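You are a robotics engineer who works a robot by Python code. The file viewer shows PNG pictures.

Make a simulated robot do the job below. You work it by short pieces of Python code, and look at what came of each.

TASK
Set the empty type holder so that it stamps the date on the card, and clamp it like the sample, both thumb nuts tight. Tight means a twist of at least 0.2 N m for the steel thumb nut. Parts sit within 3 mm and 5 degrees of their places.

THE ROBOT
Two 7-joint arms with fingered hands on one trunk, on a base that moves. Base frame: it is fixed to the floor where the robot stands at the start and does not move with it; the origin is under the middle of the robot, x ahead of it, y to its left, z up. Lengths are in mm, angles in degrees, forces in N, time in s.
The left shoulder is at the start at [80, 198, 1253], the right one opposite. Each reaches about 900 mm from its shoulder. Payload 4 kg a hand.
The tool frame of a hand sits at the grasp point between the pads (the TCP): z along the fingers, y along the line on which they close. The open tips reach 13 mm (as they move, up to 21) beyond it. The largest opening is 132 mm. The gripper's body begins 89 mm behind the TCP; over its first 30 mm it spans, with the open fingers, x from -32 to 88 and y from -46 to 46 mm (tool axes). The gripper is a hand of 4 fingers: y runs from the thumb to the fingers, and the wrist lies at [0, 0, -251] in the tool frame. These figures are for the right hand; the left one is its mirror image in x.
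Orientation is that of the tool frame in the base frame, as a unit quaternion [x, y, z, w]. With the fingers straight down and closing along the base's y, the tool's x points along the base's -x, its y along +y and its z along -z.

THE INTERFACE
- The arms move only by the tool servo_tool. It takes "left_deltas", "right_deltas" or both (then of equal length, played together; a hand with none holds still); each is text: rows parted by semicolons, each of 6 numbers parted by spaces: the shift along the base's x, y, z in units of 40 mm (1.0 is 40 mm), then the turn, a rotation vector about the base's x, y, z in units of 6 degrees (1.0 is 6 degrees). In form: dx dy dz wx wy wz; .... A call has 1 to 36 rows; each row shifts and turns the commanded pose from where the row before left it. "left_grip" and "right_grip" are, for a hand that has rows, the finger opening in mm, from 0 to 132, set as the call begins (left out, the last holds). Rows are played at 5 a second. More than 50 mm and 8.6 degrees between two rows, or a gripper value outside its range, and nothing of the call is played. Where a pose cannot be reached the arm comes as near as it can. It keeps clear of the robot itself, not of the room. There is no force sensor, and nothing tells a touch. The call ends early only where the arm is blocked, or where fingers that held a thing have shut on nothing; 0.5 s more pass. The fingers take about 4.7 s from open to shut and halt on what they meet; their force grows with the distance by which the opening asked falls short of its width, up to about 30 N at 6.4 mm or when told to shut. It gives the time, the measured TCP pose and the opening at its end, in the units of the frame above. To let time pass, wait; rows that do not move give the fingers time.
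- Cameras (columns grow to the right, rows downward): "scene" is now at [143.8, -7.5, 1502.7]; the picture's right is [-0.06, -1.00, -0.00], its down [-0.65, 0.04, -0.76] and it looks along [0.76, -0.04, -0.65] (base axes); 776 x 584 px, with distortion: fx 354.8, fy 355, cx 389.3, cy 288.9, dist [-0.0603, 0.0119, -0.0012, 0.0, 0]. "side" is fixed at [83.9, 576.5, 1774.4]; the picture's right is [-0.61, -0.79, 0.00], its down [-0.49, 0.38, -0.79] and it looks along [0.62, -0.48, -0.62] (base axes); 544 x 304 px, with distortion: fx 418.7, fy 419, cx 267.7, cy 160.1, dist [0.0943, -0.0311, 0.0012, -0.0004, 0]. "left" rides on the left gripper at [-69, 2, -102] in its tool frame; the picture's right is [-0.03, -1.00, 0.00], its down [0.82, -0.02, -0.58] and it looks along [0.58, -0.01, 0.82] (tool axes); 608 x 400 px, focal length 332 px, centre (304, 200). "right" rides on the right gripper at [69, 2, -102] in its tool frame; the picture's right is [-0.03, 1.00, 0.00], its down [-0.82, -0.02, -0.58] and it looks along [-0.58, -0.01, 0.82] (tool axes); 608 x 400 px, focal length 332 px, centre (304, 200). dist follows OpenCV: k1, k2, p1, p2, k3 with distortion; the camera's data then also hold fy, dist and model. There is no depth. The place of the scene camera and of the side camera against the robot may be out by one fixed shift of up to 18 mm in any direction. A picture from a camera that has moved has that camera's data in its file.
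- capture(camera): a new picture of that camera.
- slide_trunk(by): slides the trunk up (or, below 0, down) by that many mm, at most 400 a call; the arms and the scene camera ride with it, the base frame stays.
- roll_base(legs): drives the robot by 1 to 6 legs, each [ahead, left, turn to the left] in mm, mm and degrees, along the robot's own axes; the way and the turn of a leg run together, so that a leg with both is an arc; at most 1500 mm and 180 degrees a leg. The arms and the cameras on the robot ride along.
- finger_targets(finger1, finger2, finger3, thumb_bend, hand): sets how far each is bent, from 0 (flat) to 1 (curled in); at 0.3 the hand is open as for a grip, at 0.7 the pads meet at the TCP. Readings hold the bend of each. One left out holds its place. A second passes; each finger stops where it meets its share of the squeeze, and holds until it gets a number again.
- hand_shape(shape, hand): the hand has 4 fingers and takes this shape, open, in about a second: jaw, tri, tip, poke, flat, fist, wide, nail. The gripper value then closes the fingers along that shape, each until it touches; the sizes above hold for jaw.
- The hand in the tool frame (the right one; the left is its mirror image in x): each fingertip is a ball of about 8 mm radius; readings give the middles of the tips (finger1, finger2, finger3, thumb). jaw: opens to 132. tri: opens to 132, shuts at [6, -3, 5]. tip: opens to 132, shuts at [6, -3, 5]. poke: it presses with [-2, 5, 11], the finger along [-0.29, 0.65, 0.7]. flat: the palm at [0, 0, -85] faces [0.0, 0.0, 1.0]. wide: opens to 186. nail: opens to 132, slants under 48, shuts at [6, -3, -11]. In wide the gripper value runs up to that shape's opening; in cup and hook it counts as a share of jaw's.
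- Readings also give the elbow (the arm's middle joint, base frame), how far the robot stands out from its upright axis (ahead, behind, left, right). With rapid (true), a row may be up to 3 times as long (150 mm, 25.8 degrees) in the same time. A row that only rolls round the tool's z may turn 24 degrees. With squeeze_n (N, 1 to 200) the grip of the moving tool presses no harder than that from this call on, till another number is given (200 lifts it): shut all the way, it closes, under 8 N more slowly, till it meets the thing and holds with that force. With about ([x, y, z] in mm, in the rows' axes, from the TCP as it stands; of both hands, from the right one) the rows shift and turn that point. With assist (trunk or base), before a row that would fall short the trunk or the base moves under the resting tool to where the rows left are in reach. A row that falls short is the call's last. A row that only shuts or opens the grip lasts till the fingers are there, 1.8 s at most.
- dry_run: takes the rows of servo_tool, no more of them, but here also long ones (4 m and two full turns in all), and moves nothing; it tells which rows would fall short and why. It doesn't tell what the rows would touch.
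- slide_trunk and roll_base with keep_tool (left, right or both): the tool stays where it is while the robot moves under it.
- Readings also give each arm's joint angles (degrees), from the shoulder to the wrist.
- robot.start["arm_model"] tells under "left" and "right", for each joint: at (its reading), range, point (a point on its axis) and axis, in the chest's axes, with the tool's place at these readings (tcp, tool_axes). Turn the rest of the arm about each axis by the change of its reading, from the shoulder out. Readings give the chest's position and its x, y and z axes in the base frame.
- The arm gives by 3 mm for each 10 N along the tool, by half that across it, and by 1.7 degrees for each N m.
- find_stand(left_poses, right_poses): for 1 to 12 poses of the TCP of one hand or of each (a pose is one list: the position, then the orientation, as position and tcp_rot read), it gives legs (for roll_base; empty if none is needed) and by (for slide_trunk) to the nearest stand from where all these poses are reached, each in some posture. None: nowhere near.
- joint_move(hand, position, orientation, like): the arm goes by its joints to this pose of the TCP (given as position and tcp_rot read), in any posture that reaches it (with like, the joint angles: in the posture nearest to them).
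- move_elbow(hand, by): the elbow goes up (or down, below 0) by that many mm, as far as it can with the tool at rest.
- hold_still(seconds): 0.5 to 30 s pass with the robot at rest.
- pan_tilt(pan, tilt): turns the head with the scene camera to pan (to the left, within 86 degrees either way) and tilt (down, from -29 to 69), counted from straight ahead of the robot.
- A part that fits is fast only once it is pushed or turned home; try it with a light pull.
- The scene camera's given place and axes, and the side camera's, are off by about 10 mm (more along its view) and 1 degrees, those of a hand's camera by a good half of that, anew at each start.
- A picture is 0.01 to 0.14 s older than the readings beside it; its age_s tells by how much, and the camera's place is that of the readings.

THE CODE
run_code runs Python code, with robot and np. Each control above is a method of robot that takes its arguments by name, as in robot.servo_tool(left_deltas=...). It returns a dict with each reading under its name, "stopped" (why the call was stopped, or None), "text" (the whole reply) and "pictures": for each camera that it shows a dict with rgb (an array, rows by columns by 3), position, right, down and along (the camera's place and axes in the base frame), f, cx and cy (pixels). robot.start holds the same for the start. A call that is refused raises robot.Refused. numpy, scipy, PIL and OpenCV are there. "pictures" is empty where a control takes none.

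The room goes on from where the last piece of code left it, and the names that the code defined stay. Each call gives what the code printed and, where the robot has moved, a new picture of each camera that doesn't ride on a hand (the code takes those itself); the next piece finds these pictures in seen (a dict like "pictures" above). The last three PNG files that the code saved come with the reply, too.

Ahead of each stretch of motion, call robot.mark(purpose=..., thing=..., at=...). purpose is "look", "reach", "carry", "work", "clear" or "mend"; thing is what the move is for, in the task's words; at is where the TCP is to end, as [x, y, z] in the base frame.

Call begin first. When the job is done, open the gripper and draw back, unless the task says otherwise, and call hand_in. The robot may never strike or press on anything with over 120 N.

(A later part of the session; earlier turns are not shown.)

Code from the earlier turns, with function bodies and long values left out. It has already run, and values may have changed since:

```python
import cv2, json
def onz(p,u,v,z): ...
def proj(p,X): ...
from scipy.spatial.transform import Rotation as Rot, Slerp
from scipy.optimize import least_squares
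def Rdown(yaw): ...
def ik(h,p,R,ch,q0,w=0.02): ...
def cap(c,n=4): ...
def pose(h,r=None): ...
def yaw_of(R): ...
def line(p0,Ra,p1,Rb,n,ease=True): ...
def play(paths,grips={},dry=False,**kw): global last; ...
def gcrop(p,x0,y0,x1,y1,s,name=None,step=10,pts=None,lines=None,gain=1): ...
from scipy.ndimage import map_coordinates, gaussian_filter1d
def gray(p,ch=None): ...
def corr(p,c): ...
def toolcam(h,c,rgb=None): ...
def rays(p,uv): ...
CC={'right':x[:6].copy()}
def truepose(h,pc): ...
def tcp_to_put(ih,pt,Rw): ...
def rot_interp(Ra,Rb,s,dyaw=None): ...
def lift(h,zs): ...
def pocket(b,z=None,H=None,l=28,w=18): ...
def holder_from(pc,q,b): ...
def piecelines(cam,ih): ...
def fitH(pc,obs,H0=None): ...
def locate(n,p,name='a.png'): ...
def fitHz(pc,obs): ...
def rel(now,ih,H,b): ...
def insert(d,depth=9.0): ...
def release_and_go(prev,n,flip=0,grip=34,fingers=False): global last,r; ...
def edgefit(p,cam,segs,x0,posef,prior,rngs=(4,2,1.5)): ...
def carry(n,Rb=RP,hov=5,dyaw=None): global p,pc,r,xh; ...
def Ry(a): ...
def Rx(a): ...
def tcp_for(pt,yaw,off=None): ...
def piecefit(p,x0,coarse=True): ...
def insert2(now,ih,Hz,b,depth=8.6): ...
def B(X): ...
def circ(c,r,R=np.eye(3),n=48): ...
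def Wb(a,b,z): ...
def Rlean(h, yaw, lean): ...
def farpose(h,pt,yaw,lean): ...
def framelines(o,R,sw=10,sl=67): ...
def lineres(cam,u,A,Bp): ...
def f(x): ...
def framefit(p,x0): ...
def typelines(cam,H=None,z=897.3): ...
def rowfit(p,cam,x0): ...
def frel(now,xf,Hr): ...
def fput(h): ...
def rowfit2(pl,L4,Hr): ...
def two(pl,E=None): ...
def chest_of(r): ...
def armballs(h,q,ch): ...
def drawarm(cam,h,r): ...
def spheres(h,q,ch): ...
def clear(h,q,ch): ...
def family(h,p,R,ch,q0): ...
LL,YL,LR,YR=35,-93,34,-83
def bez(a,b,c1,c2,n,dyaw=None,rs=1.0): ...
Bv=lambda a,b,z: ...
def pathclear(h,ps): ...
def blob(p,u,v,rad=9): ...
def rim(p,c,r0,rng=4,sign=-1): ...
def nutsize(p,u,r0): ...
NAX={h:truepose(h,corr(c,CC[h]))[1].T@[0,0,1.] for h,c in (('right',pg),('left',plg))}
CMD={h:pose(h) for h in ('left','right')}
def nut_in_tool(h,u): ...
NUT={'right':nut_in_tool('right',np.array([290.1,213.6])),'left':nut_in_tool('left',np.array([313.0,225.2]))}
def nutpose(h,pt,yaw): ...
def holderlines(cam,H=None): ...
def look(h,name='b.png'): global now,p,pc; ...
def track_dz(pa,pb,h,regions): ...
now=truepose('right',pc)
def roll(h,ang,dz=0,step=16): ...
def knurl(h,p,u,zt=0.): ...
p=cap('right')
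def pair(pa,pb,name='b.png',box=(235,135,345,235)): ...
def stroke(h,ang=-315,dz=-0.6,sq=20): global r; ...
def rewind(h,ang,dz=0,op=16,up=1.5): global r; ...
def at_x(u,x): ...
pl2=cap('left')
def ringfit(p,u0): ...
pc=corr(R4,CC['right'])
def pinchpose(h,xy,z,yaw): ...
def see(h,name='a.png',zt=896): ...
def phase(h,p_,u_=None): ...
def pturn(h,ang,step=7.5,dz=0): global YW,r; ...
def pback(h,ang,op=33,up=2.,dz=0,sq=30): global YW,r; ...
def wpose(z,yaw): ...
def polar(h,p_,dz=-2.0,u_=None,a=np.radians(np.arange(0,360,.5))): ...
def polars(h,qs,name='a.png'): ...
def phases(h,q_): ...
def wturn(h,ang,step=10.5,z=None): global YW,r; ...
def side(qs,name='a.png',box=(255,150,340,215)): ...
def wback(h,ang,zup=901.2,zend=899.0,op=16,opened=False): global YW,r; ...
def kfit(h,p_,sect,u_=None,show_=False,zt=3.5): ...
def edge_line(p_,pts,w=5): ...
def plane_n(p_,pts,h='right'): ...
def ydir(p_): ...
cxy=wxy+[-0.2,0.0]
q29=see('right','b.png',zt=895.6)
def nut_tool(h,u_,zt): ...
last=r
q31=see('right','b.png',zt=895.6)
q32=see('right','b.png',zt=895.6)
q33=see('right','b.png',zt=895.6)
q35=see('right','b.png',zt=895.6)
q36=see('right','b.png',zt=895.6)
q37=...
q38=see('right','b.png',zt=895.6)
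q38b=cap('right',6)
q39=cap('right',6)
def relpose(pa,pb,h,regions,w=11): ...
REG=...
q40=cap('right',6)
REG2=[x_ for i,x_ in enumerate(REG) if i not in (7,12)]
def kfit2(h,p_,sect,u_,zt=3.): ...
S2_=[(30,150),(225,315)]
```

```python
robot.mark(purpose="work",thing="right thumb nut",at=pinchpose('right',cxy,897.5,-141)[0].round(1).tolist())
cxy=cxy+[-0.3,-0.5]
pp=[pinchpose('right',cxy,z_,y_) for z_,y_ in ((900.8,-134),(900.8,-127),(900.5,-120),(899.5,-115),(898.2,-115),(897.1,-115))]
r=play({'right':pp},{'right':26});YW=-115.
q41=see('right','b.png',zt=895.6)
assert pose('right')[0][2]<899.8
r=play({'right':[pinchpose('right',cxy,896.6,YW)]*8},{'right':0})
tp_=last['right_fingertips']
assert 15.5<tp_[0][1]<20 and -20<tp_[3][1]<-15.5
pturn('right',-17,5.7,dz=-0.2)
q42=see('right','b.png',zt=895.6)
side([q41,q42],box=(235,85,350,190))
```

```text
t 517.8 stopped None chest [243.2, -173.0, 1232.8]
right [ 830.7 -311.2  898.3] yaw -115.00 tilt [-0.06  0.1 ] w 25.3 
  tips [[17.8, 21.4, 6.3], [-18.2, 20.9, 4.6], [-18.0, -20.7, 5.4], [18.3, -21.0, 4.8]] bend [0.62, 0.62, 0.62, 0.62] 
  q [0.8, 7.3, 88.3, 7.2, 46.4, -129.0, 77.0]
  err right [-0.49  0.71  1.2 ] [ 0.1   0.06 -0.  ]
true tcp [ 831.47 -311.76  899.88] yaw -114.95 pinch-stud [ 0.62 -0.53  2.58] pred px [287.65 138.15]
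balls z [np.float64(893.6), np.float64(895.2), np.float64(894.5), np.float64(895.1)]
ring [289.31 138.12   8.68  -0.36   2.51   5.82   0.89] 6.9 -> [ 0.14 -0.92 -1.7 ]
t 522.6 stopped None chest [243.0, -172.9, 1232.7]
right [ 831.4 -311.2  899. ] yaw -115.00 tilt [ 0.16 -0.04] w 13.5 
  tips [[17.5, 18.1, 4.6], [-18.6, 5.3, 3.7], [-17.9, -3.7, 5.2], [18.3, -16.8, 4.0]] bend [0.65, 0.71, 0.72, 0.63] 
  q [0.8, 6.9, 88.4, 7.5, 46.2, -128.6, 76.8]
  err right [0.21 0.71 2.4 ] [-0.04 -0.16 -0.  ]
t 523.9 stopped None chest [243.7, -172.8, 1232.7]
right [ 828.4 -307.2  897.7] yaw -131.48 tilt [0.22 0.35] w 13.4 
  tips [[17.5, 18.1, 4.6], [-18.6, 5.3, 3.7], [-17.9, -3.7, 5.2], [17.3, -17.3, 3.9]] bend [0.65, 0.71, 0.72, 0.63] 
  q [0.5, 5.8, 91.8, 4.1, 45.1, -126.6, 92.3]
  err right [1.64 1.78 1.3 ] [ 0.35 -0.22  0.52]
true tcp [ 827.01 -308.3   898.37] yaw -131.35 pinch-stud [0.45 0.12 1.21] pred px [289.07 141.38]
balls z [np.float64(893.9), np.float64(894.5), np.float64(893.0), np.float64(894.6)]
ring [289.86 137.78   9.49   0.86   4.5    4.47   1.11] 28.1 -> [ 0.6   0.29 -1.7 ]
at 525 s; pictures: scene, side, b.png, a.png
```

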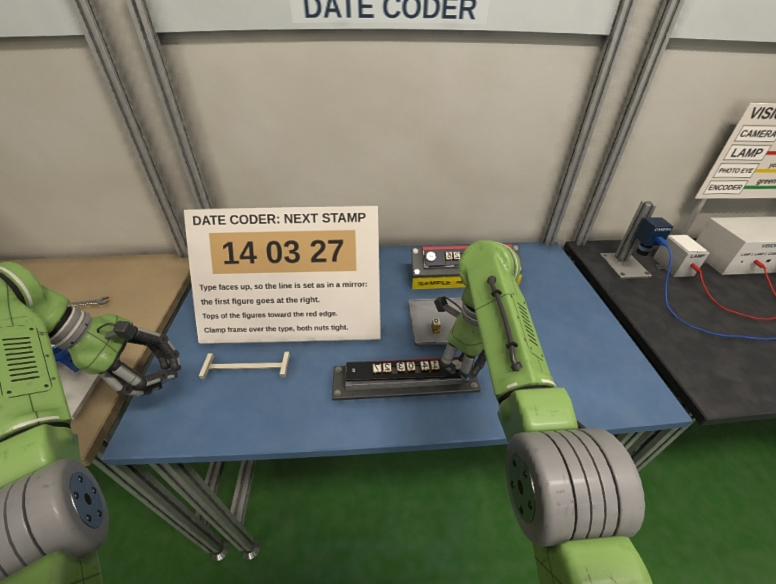

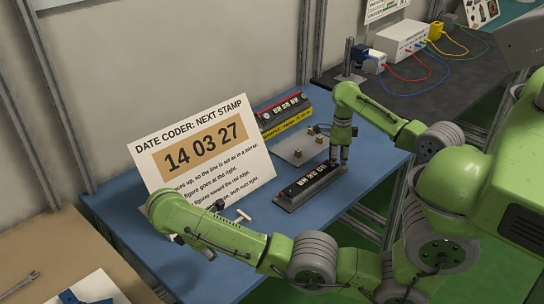

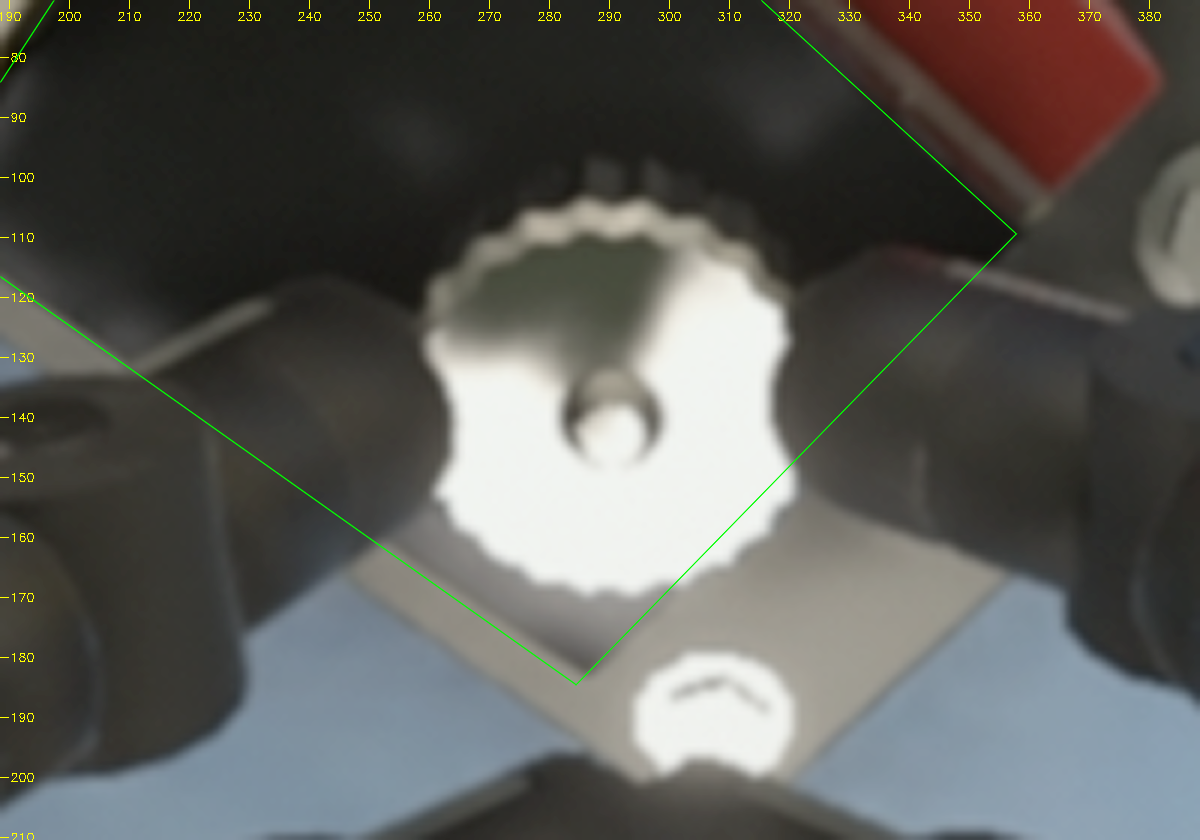

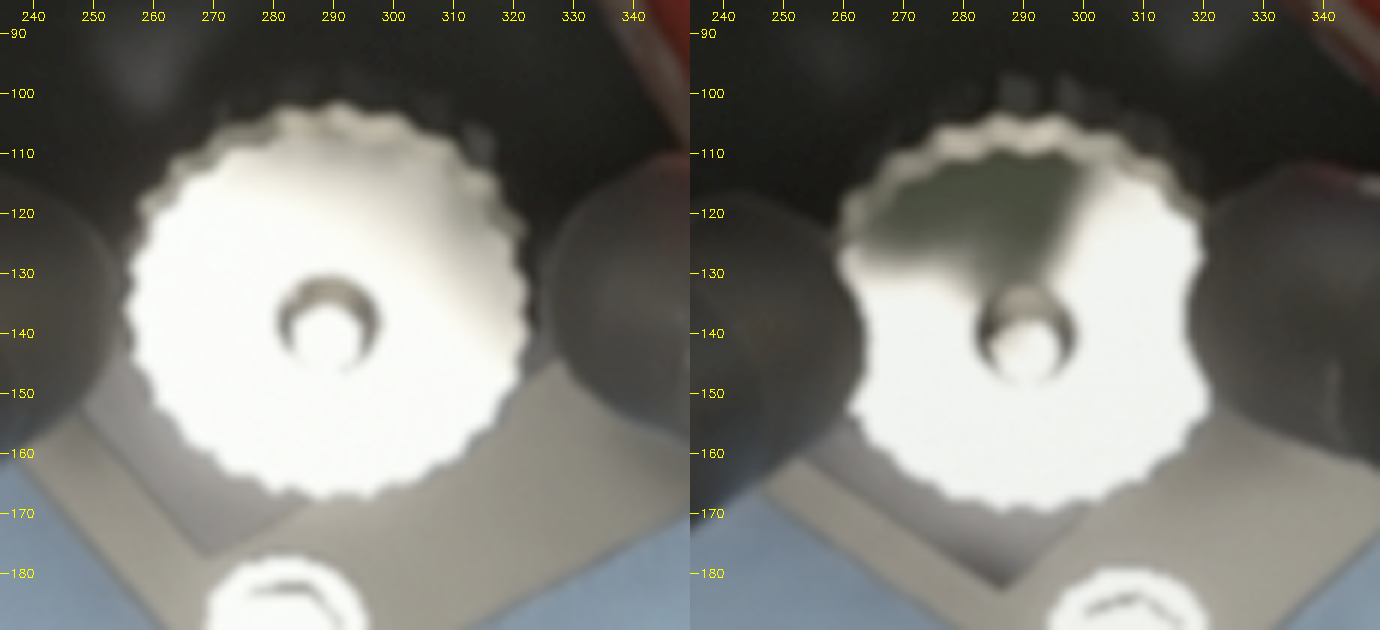

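```python
kfit2('right',q41,S2_,(289.3,138.1),3.5);kfit2('right',q42,S2_,(290.3,140),2.8)
pturn('right',-10,5)
q43=see('right','b.png',zt=895.6)
side([q42,q43],box=(235,85,350,190))
```

```text
yaw -114.95 hand 4.49 base 0.56 coh 0.99 d 0.12 0.48 [6.2 6.4 5.8 5.5 4.4 3.4 3.  3.  4.7 6.1 4.8 4.7]
yaw -131.35 hand 10.21 base 8.45 coh 0.97 d -0.08 0.24 [11.6 10.7 10.2 10.1  9.2  8.7  8.4 10.7 10.6 10.3 10.1  9.8]
t 528.1 stopped None chest [243.5, -173.0, 1232.7]
right [ 824.8 -305.5  898.7] yaw -141.36 tilt [0.25 0.33] w 13.4 
  tips [[17.5, 18.1, 4.6], [-18.6, 5.3, 3.7], [-17.9, -3.7, 5.2], [18.1, -17.2, 4.5]] bend [0.65, 0.71, 0.72, 0.63] 
  q [0.3, 5.5, 93.5, 1.9, 44.4, -125.3, 101.6]
  err right [0.18 1.18 2.3 ] [ 0.33 -0.25  0.64]
true tcp [ 824.17 -305.6   897.65] yaw -141.20 pinch-stud [-0.26  0.59  0.47] pred px [291.47 141.66]
balls z [np.float64(893.1), np.float64(893.8), np.float64(892.3), np.float64(893.3)]
ring [286.77 136.18  10.85   4.08   5.3    3.96   1.43] 25.7 -> [ 0.01  2.15 -1.7 ]
at 529 s; pictures: scene, side, b.png, a.png
```

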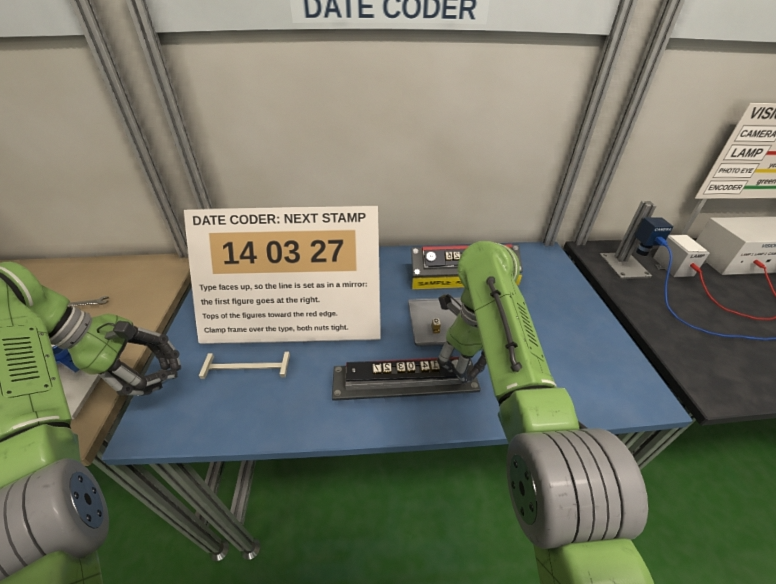

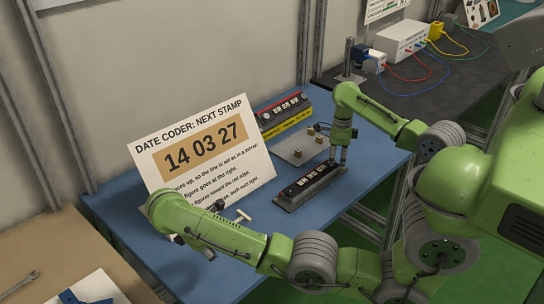

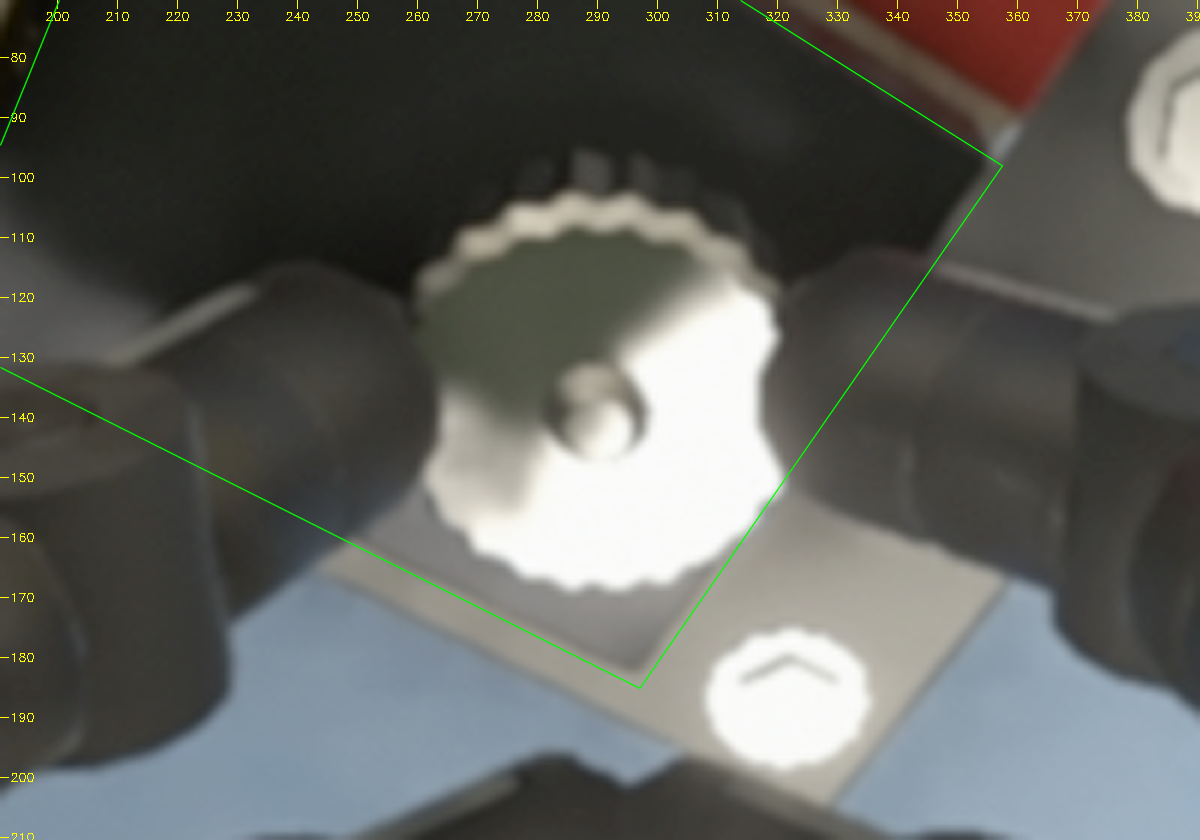

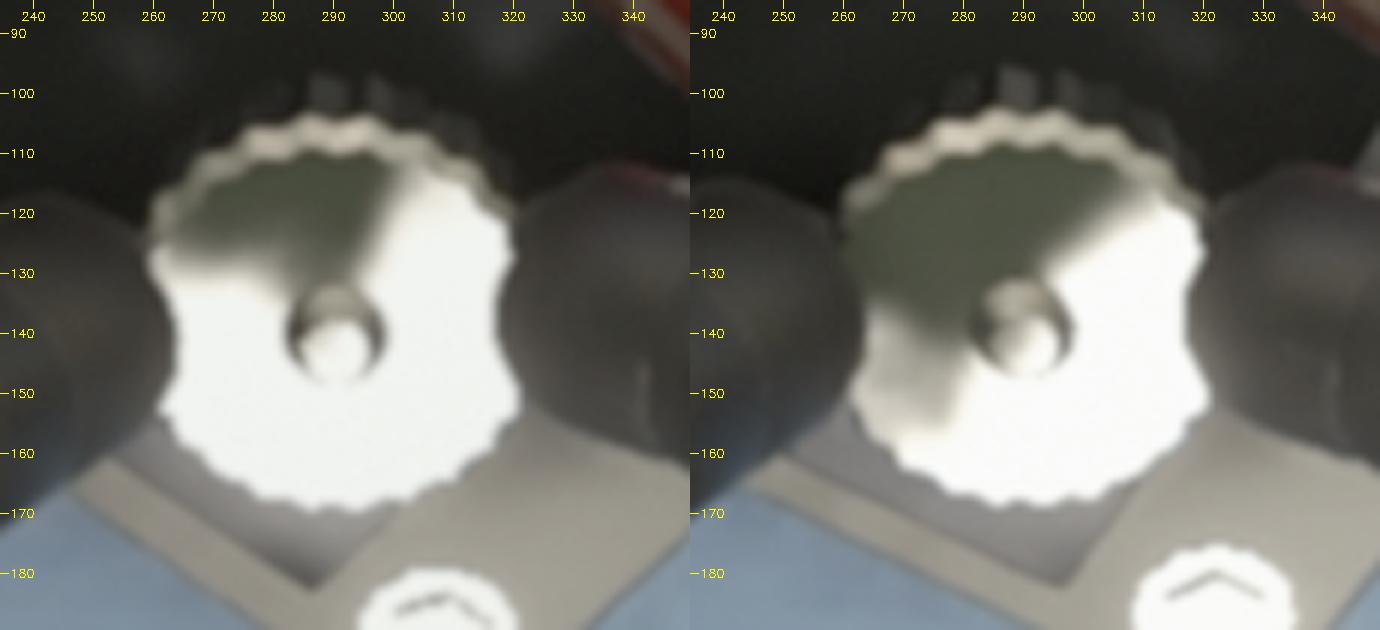

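```python
kfit2('right',q43,S2_,(289.7,139),2.8)
robot.mark(purpose="clear",thing="right thumb nut",at=[790,-480,985])
r=play({'right':lift('right',[0,0,0,1,2.5,4.5,4.5])},{'right':29})
for i in range(5): robot.capture(camera='right')
q44=cap('right',4)
REG3=REG2[:6]+REG2[10:13]
relpose(q43,q44,'right',REG3)
side([q43,q44],box=(235,85,350,190))
print(LL,LR,NUT,NAX)
print(robot.start['arm_model']['left']['range'])
```

```text
yaw -141.20 hand 10.57 base 13.23 coh 0.96 d -0.16 0.28 [11.8 11.5 11.  10.2  9.1  8.3  8.3 11.4 11.3 11.  11.2 11.4]
t 532.5 stopped None chest [243.6, -173.0, 1232.7]
right [ 824.3 -305.7  901.7] yaw -141.83 tilt [ 0.29 -0.14] w 31.5 
  tips [[17.8, 23.1, 5.7], [-17.9, 21.9, 5.1], [-18.7, -21.7, 5.2], [18.1, -25.3, 4.6]] bend [0.61, 0.61, 0.61, 0.6] 
  q [0.1, 5.6, 94.2, 1.5, 44.4, -125.9, 102.6]
  err right [-0.32  0.98  0.8 ] [-0.14 -0.29  0.17]
moved [-0.31 -0.29  4.41 -0.45 -0.1  -0.58] per region [0.12 0.07 0.08 0.11 0.15 0.16 0.14 0.17 0.06]
35 34 {'right': array([-17.73,  -1.33,   5.11]), 'left': array([17.98, -3.85,  4.88])} {'right': array([ 0.56,  0.01, -0.83]), 'left': array([-0.57,  0.  , -0.82])}
[[-107.0, 107.0], [-66.0, 124.0], [-26.0, 95.0], [2.0, 147.0], [-164.0, 164.0], [-164.0, 164.0], [-172.0, 172.0]]
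at 536 s; pictures: scene, side, a.png
```

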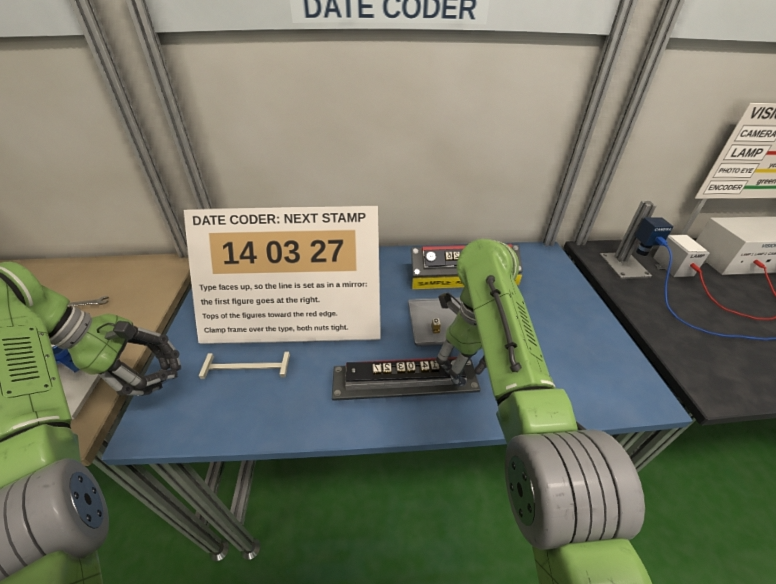

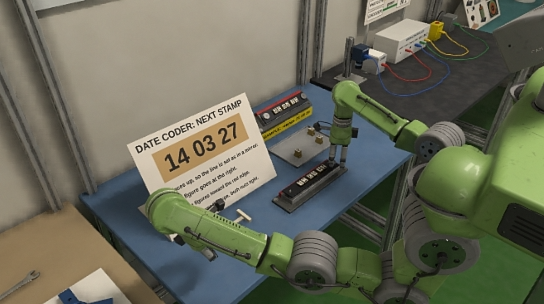

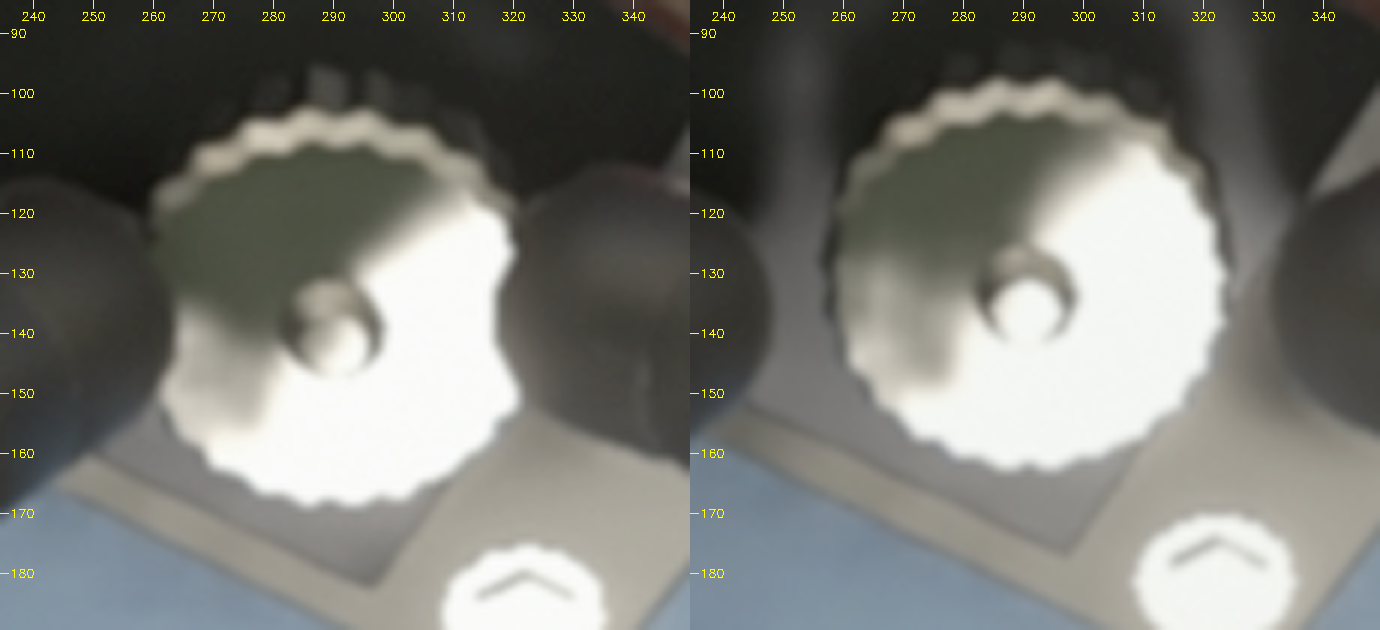

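```python
r=last;ch=chest_of(last);ql=np.array(last['left_joint angles']);print(ql,pose('left')[0],CMD['left'][0])
SL=np.array([813.2,-86.6])
for yw in (-110,-100,-90,-80,-70,-60,-45,-30,-10,10):
    P_=nutpose('left',[*SL,912],yw);q_=ql.copy();e_=0
    for s_ in np.linspace(0,1,12)[1:]:
        q_,e=ik('left',CMD['left'][0]*(1-s_)+P_[0]*s_,rot_interp(CMD['left'][1],P_[1],s_),ch,q_);e_=max(e_,e)
    U_=(np.r_[SL,920],Rdown(yw));q2_=q_.copy();e2=0
    for s_ in np.linspace(0,1,12)[1:]:
        q2_,e=ik('left',P_[0]*(1-s_)+U_[0]*s_,rot_interp(P_[1],U_[1],s_),ch,q2_);e2=max(e2,e)
    print(yw,q_.round(),round(e_,1),'->',q2_.round(),round(e2,1),'wrist',B(P_[0]-251*P_[1][:,2]))
```

```text
[ 33.3  12.1  74.   26.5 143.4 159.   81.7] [738.4 240.1 958.3] [738.4 238.  958.8]
-110 [ -6.  32.  44.  29. 153. 152. 109.] 0.0 -> [-20.  22.  61.  30. 121. 147. 114.] 0.0 wrist [  63.58  220.52 1132.1 ]
-100 [ -5.  25.  46.  38. 158. 147. 123.] 0.0 -> [-20.  22.  60.  30. 120. 147. 123.] 0.0 wrist [  42.53  229.73 1132.1 ]
-90 [ -5.  20.  48.  46. 162. 142. 137.] 0.0 -> [-20.  22.  60.  31. 120. 147. 133.] 0.0 wrist [  20.2   235.14 1132.1 ]
-80 [ -5.  17.  42.  60. 163. 139. 150.] 0.0 -> [-20.  22.  56.  35. 117. 151. 140.] 0.0 wrist [  -2.72  236.59 1132.1 ]
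-70 [ -6.  16.  36.  72. 163. 136. 163.] 0.0 -> [-20.  23.  53.  39. 114. 155. 147.] 0.0 wrist [ -25.56  234.04 1132.1 ]
-60 [ -7.  36. -11. 107. 156. 142. 171.] 4.8 -> [-20.  25.  46.  47. 107. 163. 150.] 0.0 wrist [ -47.6   227.57 1132.1 ]
-45 [ -9.  37. -12. 114. 136. 157. 171.] 46.1 -> [-20.  59. -25.  85. 107. 163. 165.] 39.4 wrist [ -77.73  210.95 1132.1 ]
-30 [-11.  36. -12. 118. 121. 163. 171.] 77.3 -> [-18.  59. -25.  85. 106. 163. 171.] 68.6 wrist [-102.53  187.11 1132.1 ]
-10 [-12.  35. -12. 122. 108. 163. 171.] 143.5 -> [-14.  58. -25.  87. 104. 163. 171.] 139.2 wrist [-124.46  146.93 1132.1 ]
10 [-16.  34. -12. 126.  92. 163. 171.] 213.8 -> [-10.  56. -25.  92. 101. 163. 171.] 225.1 wrist [-131.32  101.68 1132.1 ]
at 536 s; pictures: none, as the robot has not moved
```

```python
YL=-95.
PL=nutpose('left',[*SL,914],YL)
pl_=[CMD['left']]*2+bez(CMD['left'],PL,np.array([10,-110,10.]),np.array([0,10,45.]),20)
aR=(CMD['right'][0]+[0,0,14],CMD['right'][1])
PR=(np.array([810.,-500,1000]),Rdown(-90))
pr_=lift('right',[6,14])+bez(aR,PR,np.array([0,0,60.]),np.array([5,90,0.]),14)+[PR]*6
print(len(pl_),len(pr_))
d_=play({'left':pl_,'right':pr_},dry=True)
U_=(np.r_[SL,920],Rdown(YL))
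more=line(*PL,*U_,5)+[(np.r_[SL,902],Rdown(YL+a_)) for a_ in (15,-30,-80,-130,-180,-230,-280)]
d_=play({'left':pl_+more,'right':pr_+[PR]*len(more)},dry=True)
```

```text
22 22
every row is in reach
left fingertips at the last pose, as now bent (base frame): [[821.0, -116.0, 936.0], [831.0, -88.0, 914.0], [793.0, -85.0, 914.0], [808.0, -115.0, 936.0]]
right fingertips at the last pose, as now bent (base frame): [[833.0, -481.0, 996.0], [832.0, -517.0, 996.0], [788.0, -517.0, 996.0], [787.0, -481.0, 996.0]]
every row is in reach
left fingertips at the last pose, as now bent (base frame): [[832.0, -84.0, 898.0], [799.0, -67.0, 897.0], [789.0, -104.0, 897.0], [828.0, -97.0, 898.0]]
right fingertips at the last pose, as now bent (base frame): [[833.0, -481.0, 996.0], [832.0, -517.0, 996.0], [788.0, -517.0, 996.0], [787.0, -481.0, 996.0]]
at 539 s; pictures: scene, side
```

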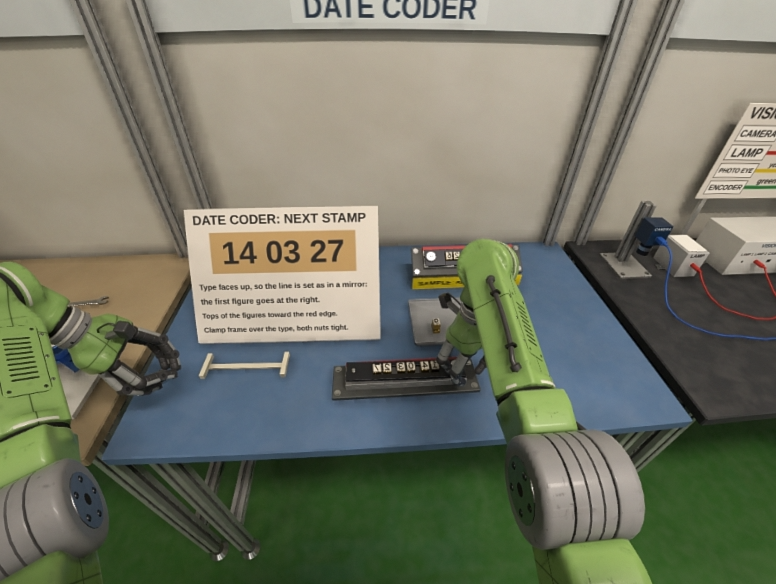

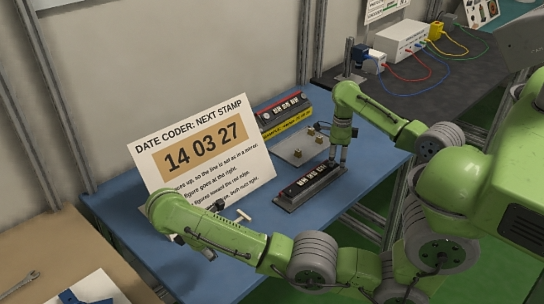

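```python
robot.mark(purpose="carry",thing="left thumb nut",at=nutpose('left',[*SL,899],YL)[0].round(1).tolist())
r=play({'left':pl_,'right':pr_},squeeze_n=12)
robot.capture(camera='left')
look('left')
gcrop(p,0,0,608,400,2,'a.png',50,gain=1.3,lines=holderlines(pc))
```

```text
t 544.8 stopped None chest [243.8, -174.2, 1239.3]
left [815.3 -98.8 928.2] yaw -95.02 tilt [ -2.83 -32.82] w 8.5 
  tips [[-18.6, 7.3, 4.2], [17.8, 15.3, 4.9], [17.6, -24.0, 5.0], [-17.8, -6.0, 4.4]] bend [0.71, 0.66, 0.61, 0.71] 
  q [-5.0, 20.4, 50.5, 40.1, 161.1, 143.2, 130.9]
right [ 810.1 -500.1 1002.2] yaw -90.16 tilt [-0.24  0.08] w 30.0 
  tips [[17.8, 23.1, 5.7], [-17.9, 21.9, 5.1], [-18.7, -21.7, 5.2], [17.4, -23.1, 4.3]] bend [0.61, 0.61, 0.61, 0.61] 
  q [23.0, 15.0, 91.0, 9.2, 65.6, -154.4, 49.1]
  err left [-0.68  0.03 -0.1 ] [-0.18  0.01 -0.  ]
  err right [ 0.1 -0.1  2.2] [ 0.08  0.24 -0.16]
nut at [ -0.32 103.89 913.29] cmd [  0.43 104.84 914.  ] tcp-based [ -0.24 104.91 913.87]
at 547 s; pictures: scene, side, b.png, a.png
```

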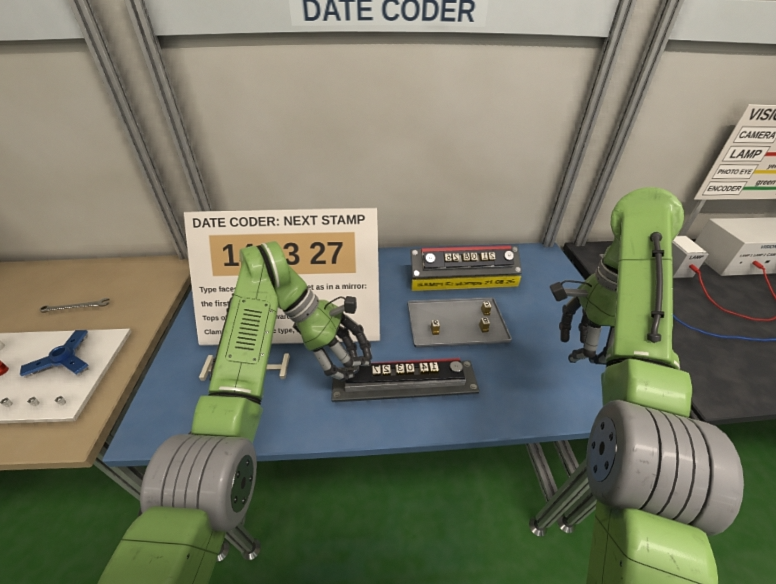

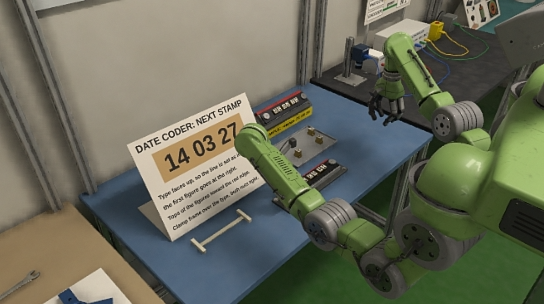

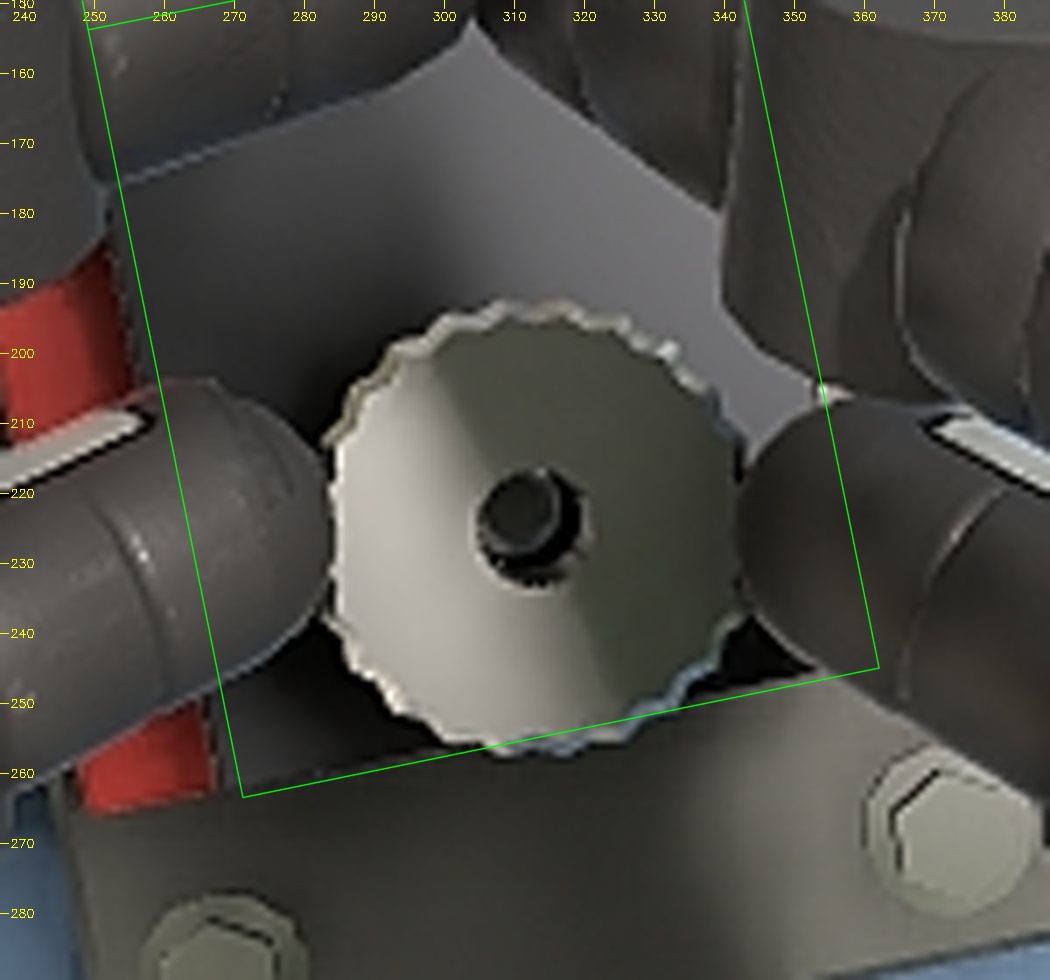

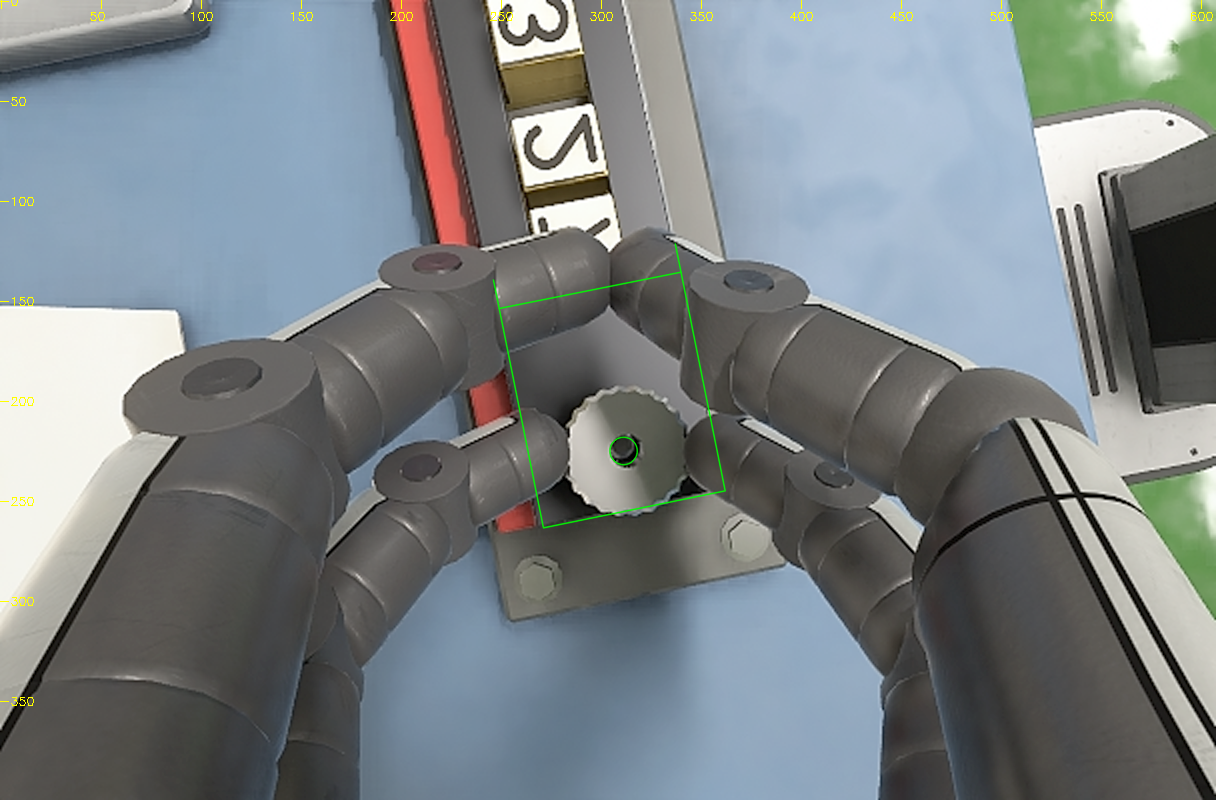

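```python
zn=(now[0]+now[1]@NUT['left'])[2]
nt=onz(pc,312.8,225.0,zn+2);st=onz(pc,310.3,222.3,897);print(nt,st,st-nt,'axis',now[1]@NAX['left'])
dxy=(st-nt)[:2]
c0=CMD['left']
r=play({'left':[(c0[0]+np.r_[dxy*.7,-3.5],c0[1]),(c0[0]+np.r_[dxy,-7],c0[1])]})
robot.capture(camera='left')
look('left')
```

```text
[812.7  -87.87 915.29] [813.12 -87.76 897.  ] [  0.42   0.1  -18.29] axis [0. 0. 1.]
t 549.7 stopped None chest [243.8, -174.2, 1239.3]
left [815.1 -98.4 921.7] yaw -95.02 tilt [ -2.83 -32.82] w 8.5 
  tips [[-18.6, 7.3, 4.2], [17.8, 15.3, 4.9], [17.6, -24.0, 5.0], [-17.8, -6.0, 4.4]] bend [0.71, 0.66, 0.61, 0.71] 
  q [-5.1, 20.5, 49.5, 40.3, 161.8, 142.0, 131.3]
  err left [-1.3   0.33  0.4 ] [-0.18  0.01 -0.  ]
nut at [  0.28 103.99 906.98] cmd [  0.86 104.89 907.  ] tcp-based [ -0.39 105.33 907.37]
at 552 s; pictures: scene, side, b.png
```

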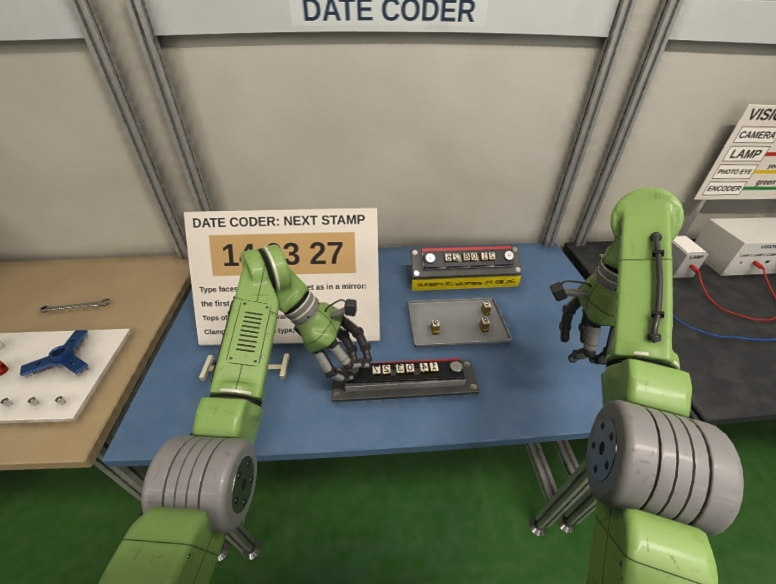

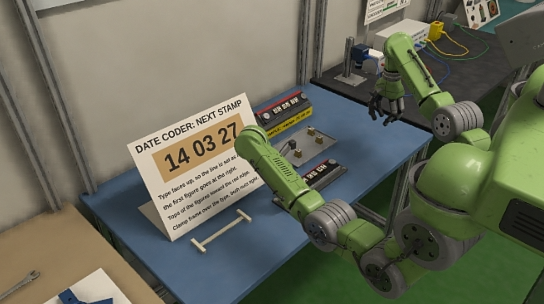

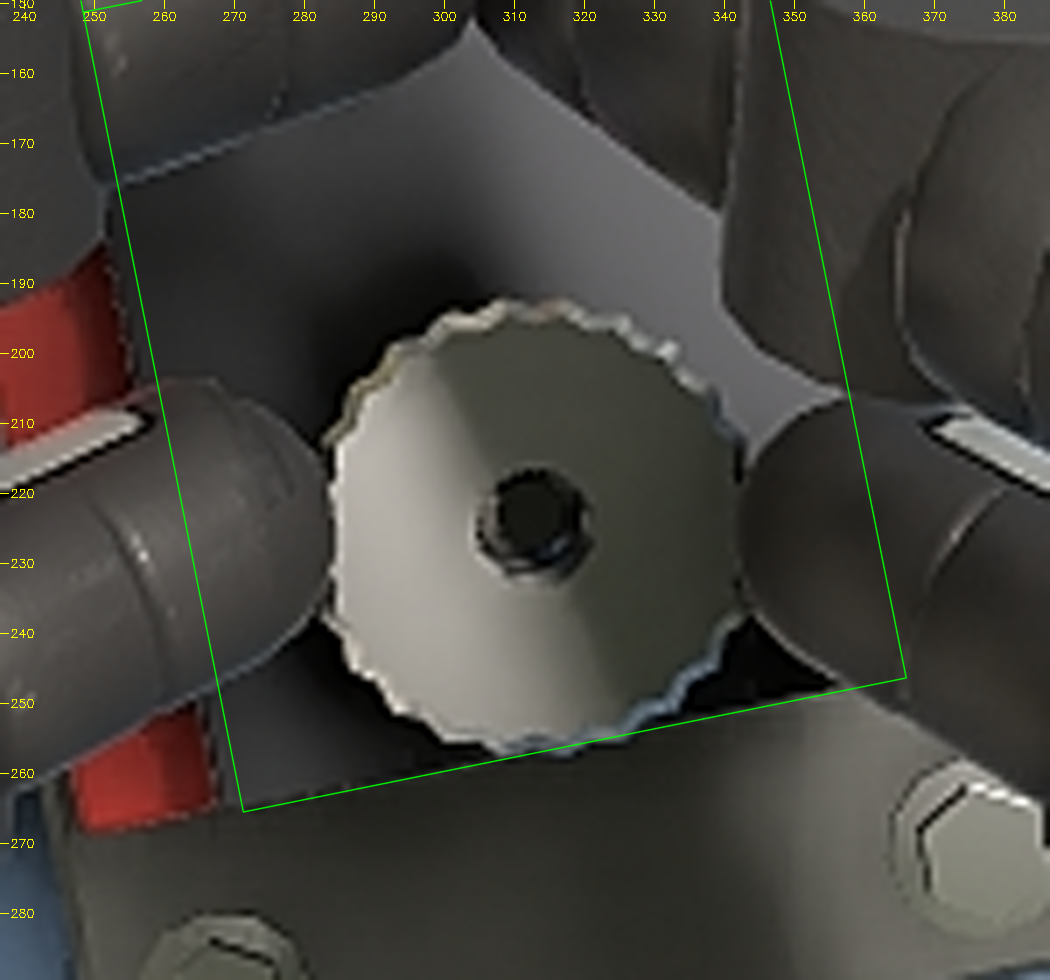

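```python
r=play({'left':lift('left',[-2,-4,-6,-7.5,-9])})
robot.capture(camera='left')
look('left')
```

```text
t 555.0 stopped None chest [242.8, -175.1, 1238.7]
left [ 816.4 -100.2  916.3] yaw -94.93 tilt [ -2.88 -32.74] w 8.8 
  tips [[-18.6, 7.3, 4.2], [17.8, 15.3, 4.9], [17.5, -21.9, 5.0], [-17.8, -6.0, 4.4]] bend [0.71, 0.66, 0.61, 0.71] 
  q [-5.0, 20.7, 48.4, 40.4, 162.6, 141.0, 131.7]
  err left [ 0.   -1.47  4.  ] [-0.07  0.11  0.06]
nut at [ -0.15 104.17 901.8 ] cmd [  0.86 104.89 898.  ] tcp-based [  0.64 103.41 901.99]
at 557 s; pictures: scene, side, b.png
```

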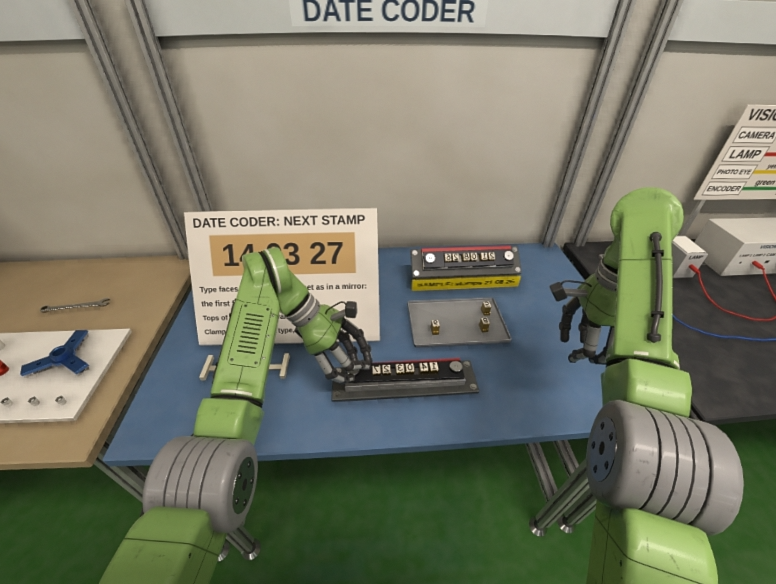

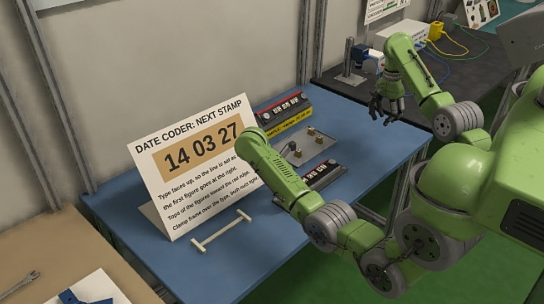

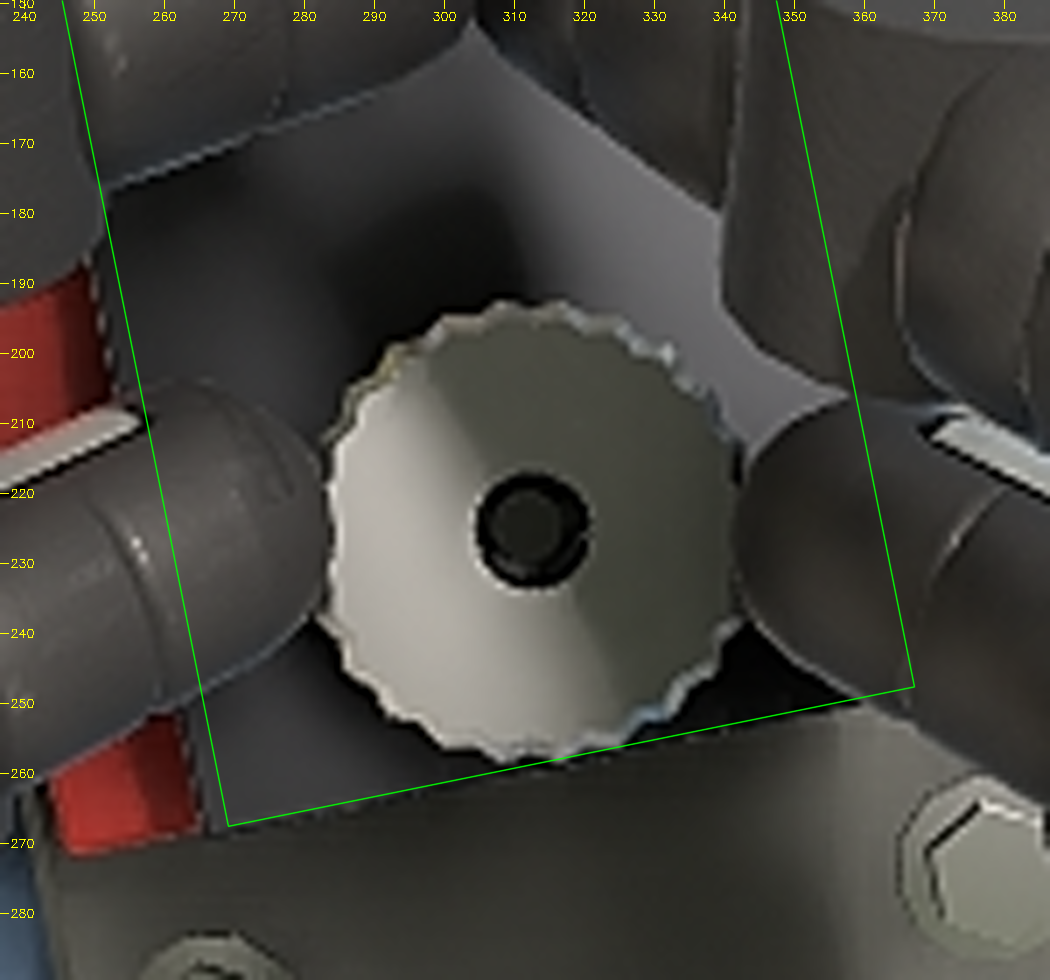

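```python
def rimfit(h,p_,u_,z,sect):
    c_=corr(p_,CC[h]);g=gray(p_);c3=onz(c_,u_[0],u_[1],z);va=np.arctan2(c_['down'][1],c_['down'][0])
    a=va+np.radians(np.concatenate([np.arange(s0,s1,1.) for s0,s1 in sect]));dirs=np.stack([np.cos(a),np.sin(a),0*a],1);rr=np.arange(10,15,.05)
    P_=np.log(8+np.clip(np.array([map_coordinates(g,proj(c_,c3+r_*dirs).T[::-1],order=1) for r_ in rr]),0,None))
    G=np.clip(-np.gradient(gaussian_filter1d(P_,2,axis=0),axis=0),0,None)**4+1e-15;e=(G*rr[:,None]).sum(0)/G.sum(0)
    s_=least_squares(lambda k:k[0]+k[1]*np.cos(a)+k[2]*np.sin(a)-e,[12,0,0],loss='soft_l1',f_scale=.2)
    return s_.x.round(2),c_['position'][2]
print(rimfit('left',p,(312.5,225.4),903,[(-60,60),(120,240)]))
print(rimfit('left',pl2,(312.8,225.0),(corr(pl2,CC['left'])['position'][2]-125),[(-60,60),(120,240)]))
print(rimfit('right',q40,(293.3,133),895.5,[(-100,100),(130,230)]),rimfit('right',q35,(291,139.3),895.5,[(-100,100),(130,230)]))
print(pc['position'],(now[0]+now[1]@NUT['left']))
S8=cap('scene',4);gcrop(S8,320,340,400,400,14,'a.png',gain=1.3)
```

```text
(array([12.49,  0.17,  0.08]), np.float64(1030.2279841914763))
(array([12.01,  0.37,  0.19]), np.float64(1067.9516159997563))
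(array([12.45,  0.3 ,  0.17]), np.float64(1009.4986810940258)) (array([12.43,  0.25,  0.56]), np.float64(1006.3947715442224))
[ 816.89  -97.16 1030.23] [812.71 -87.34 901.8 ]
at 560 s; pictures: a.png
```

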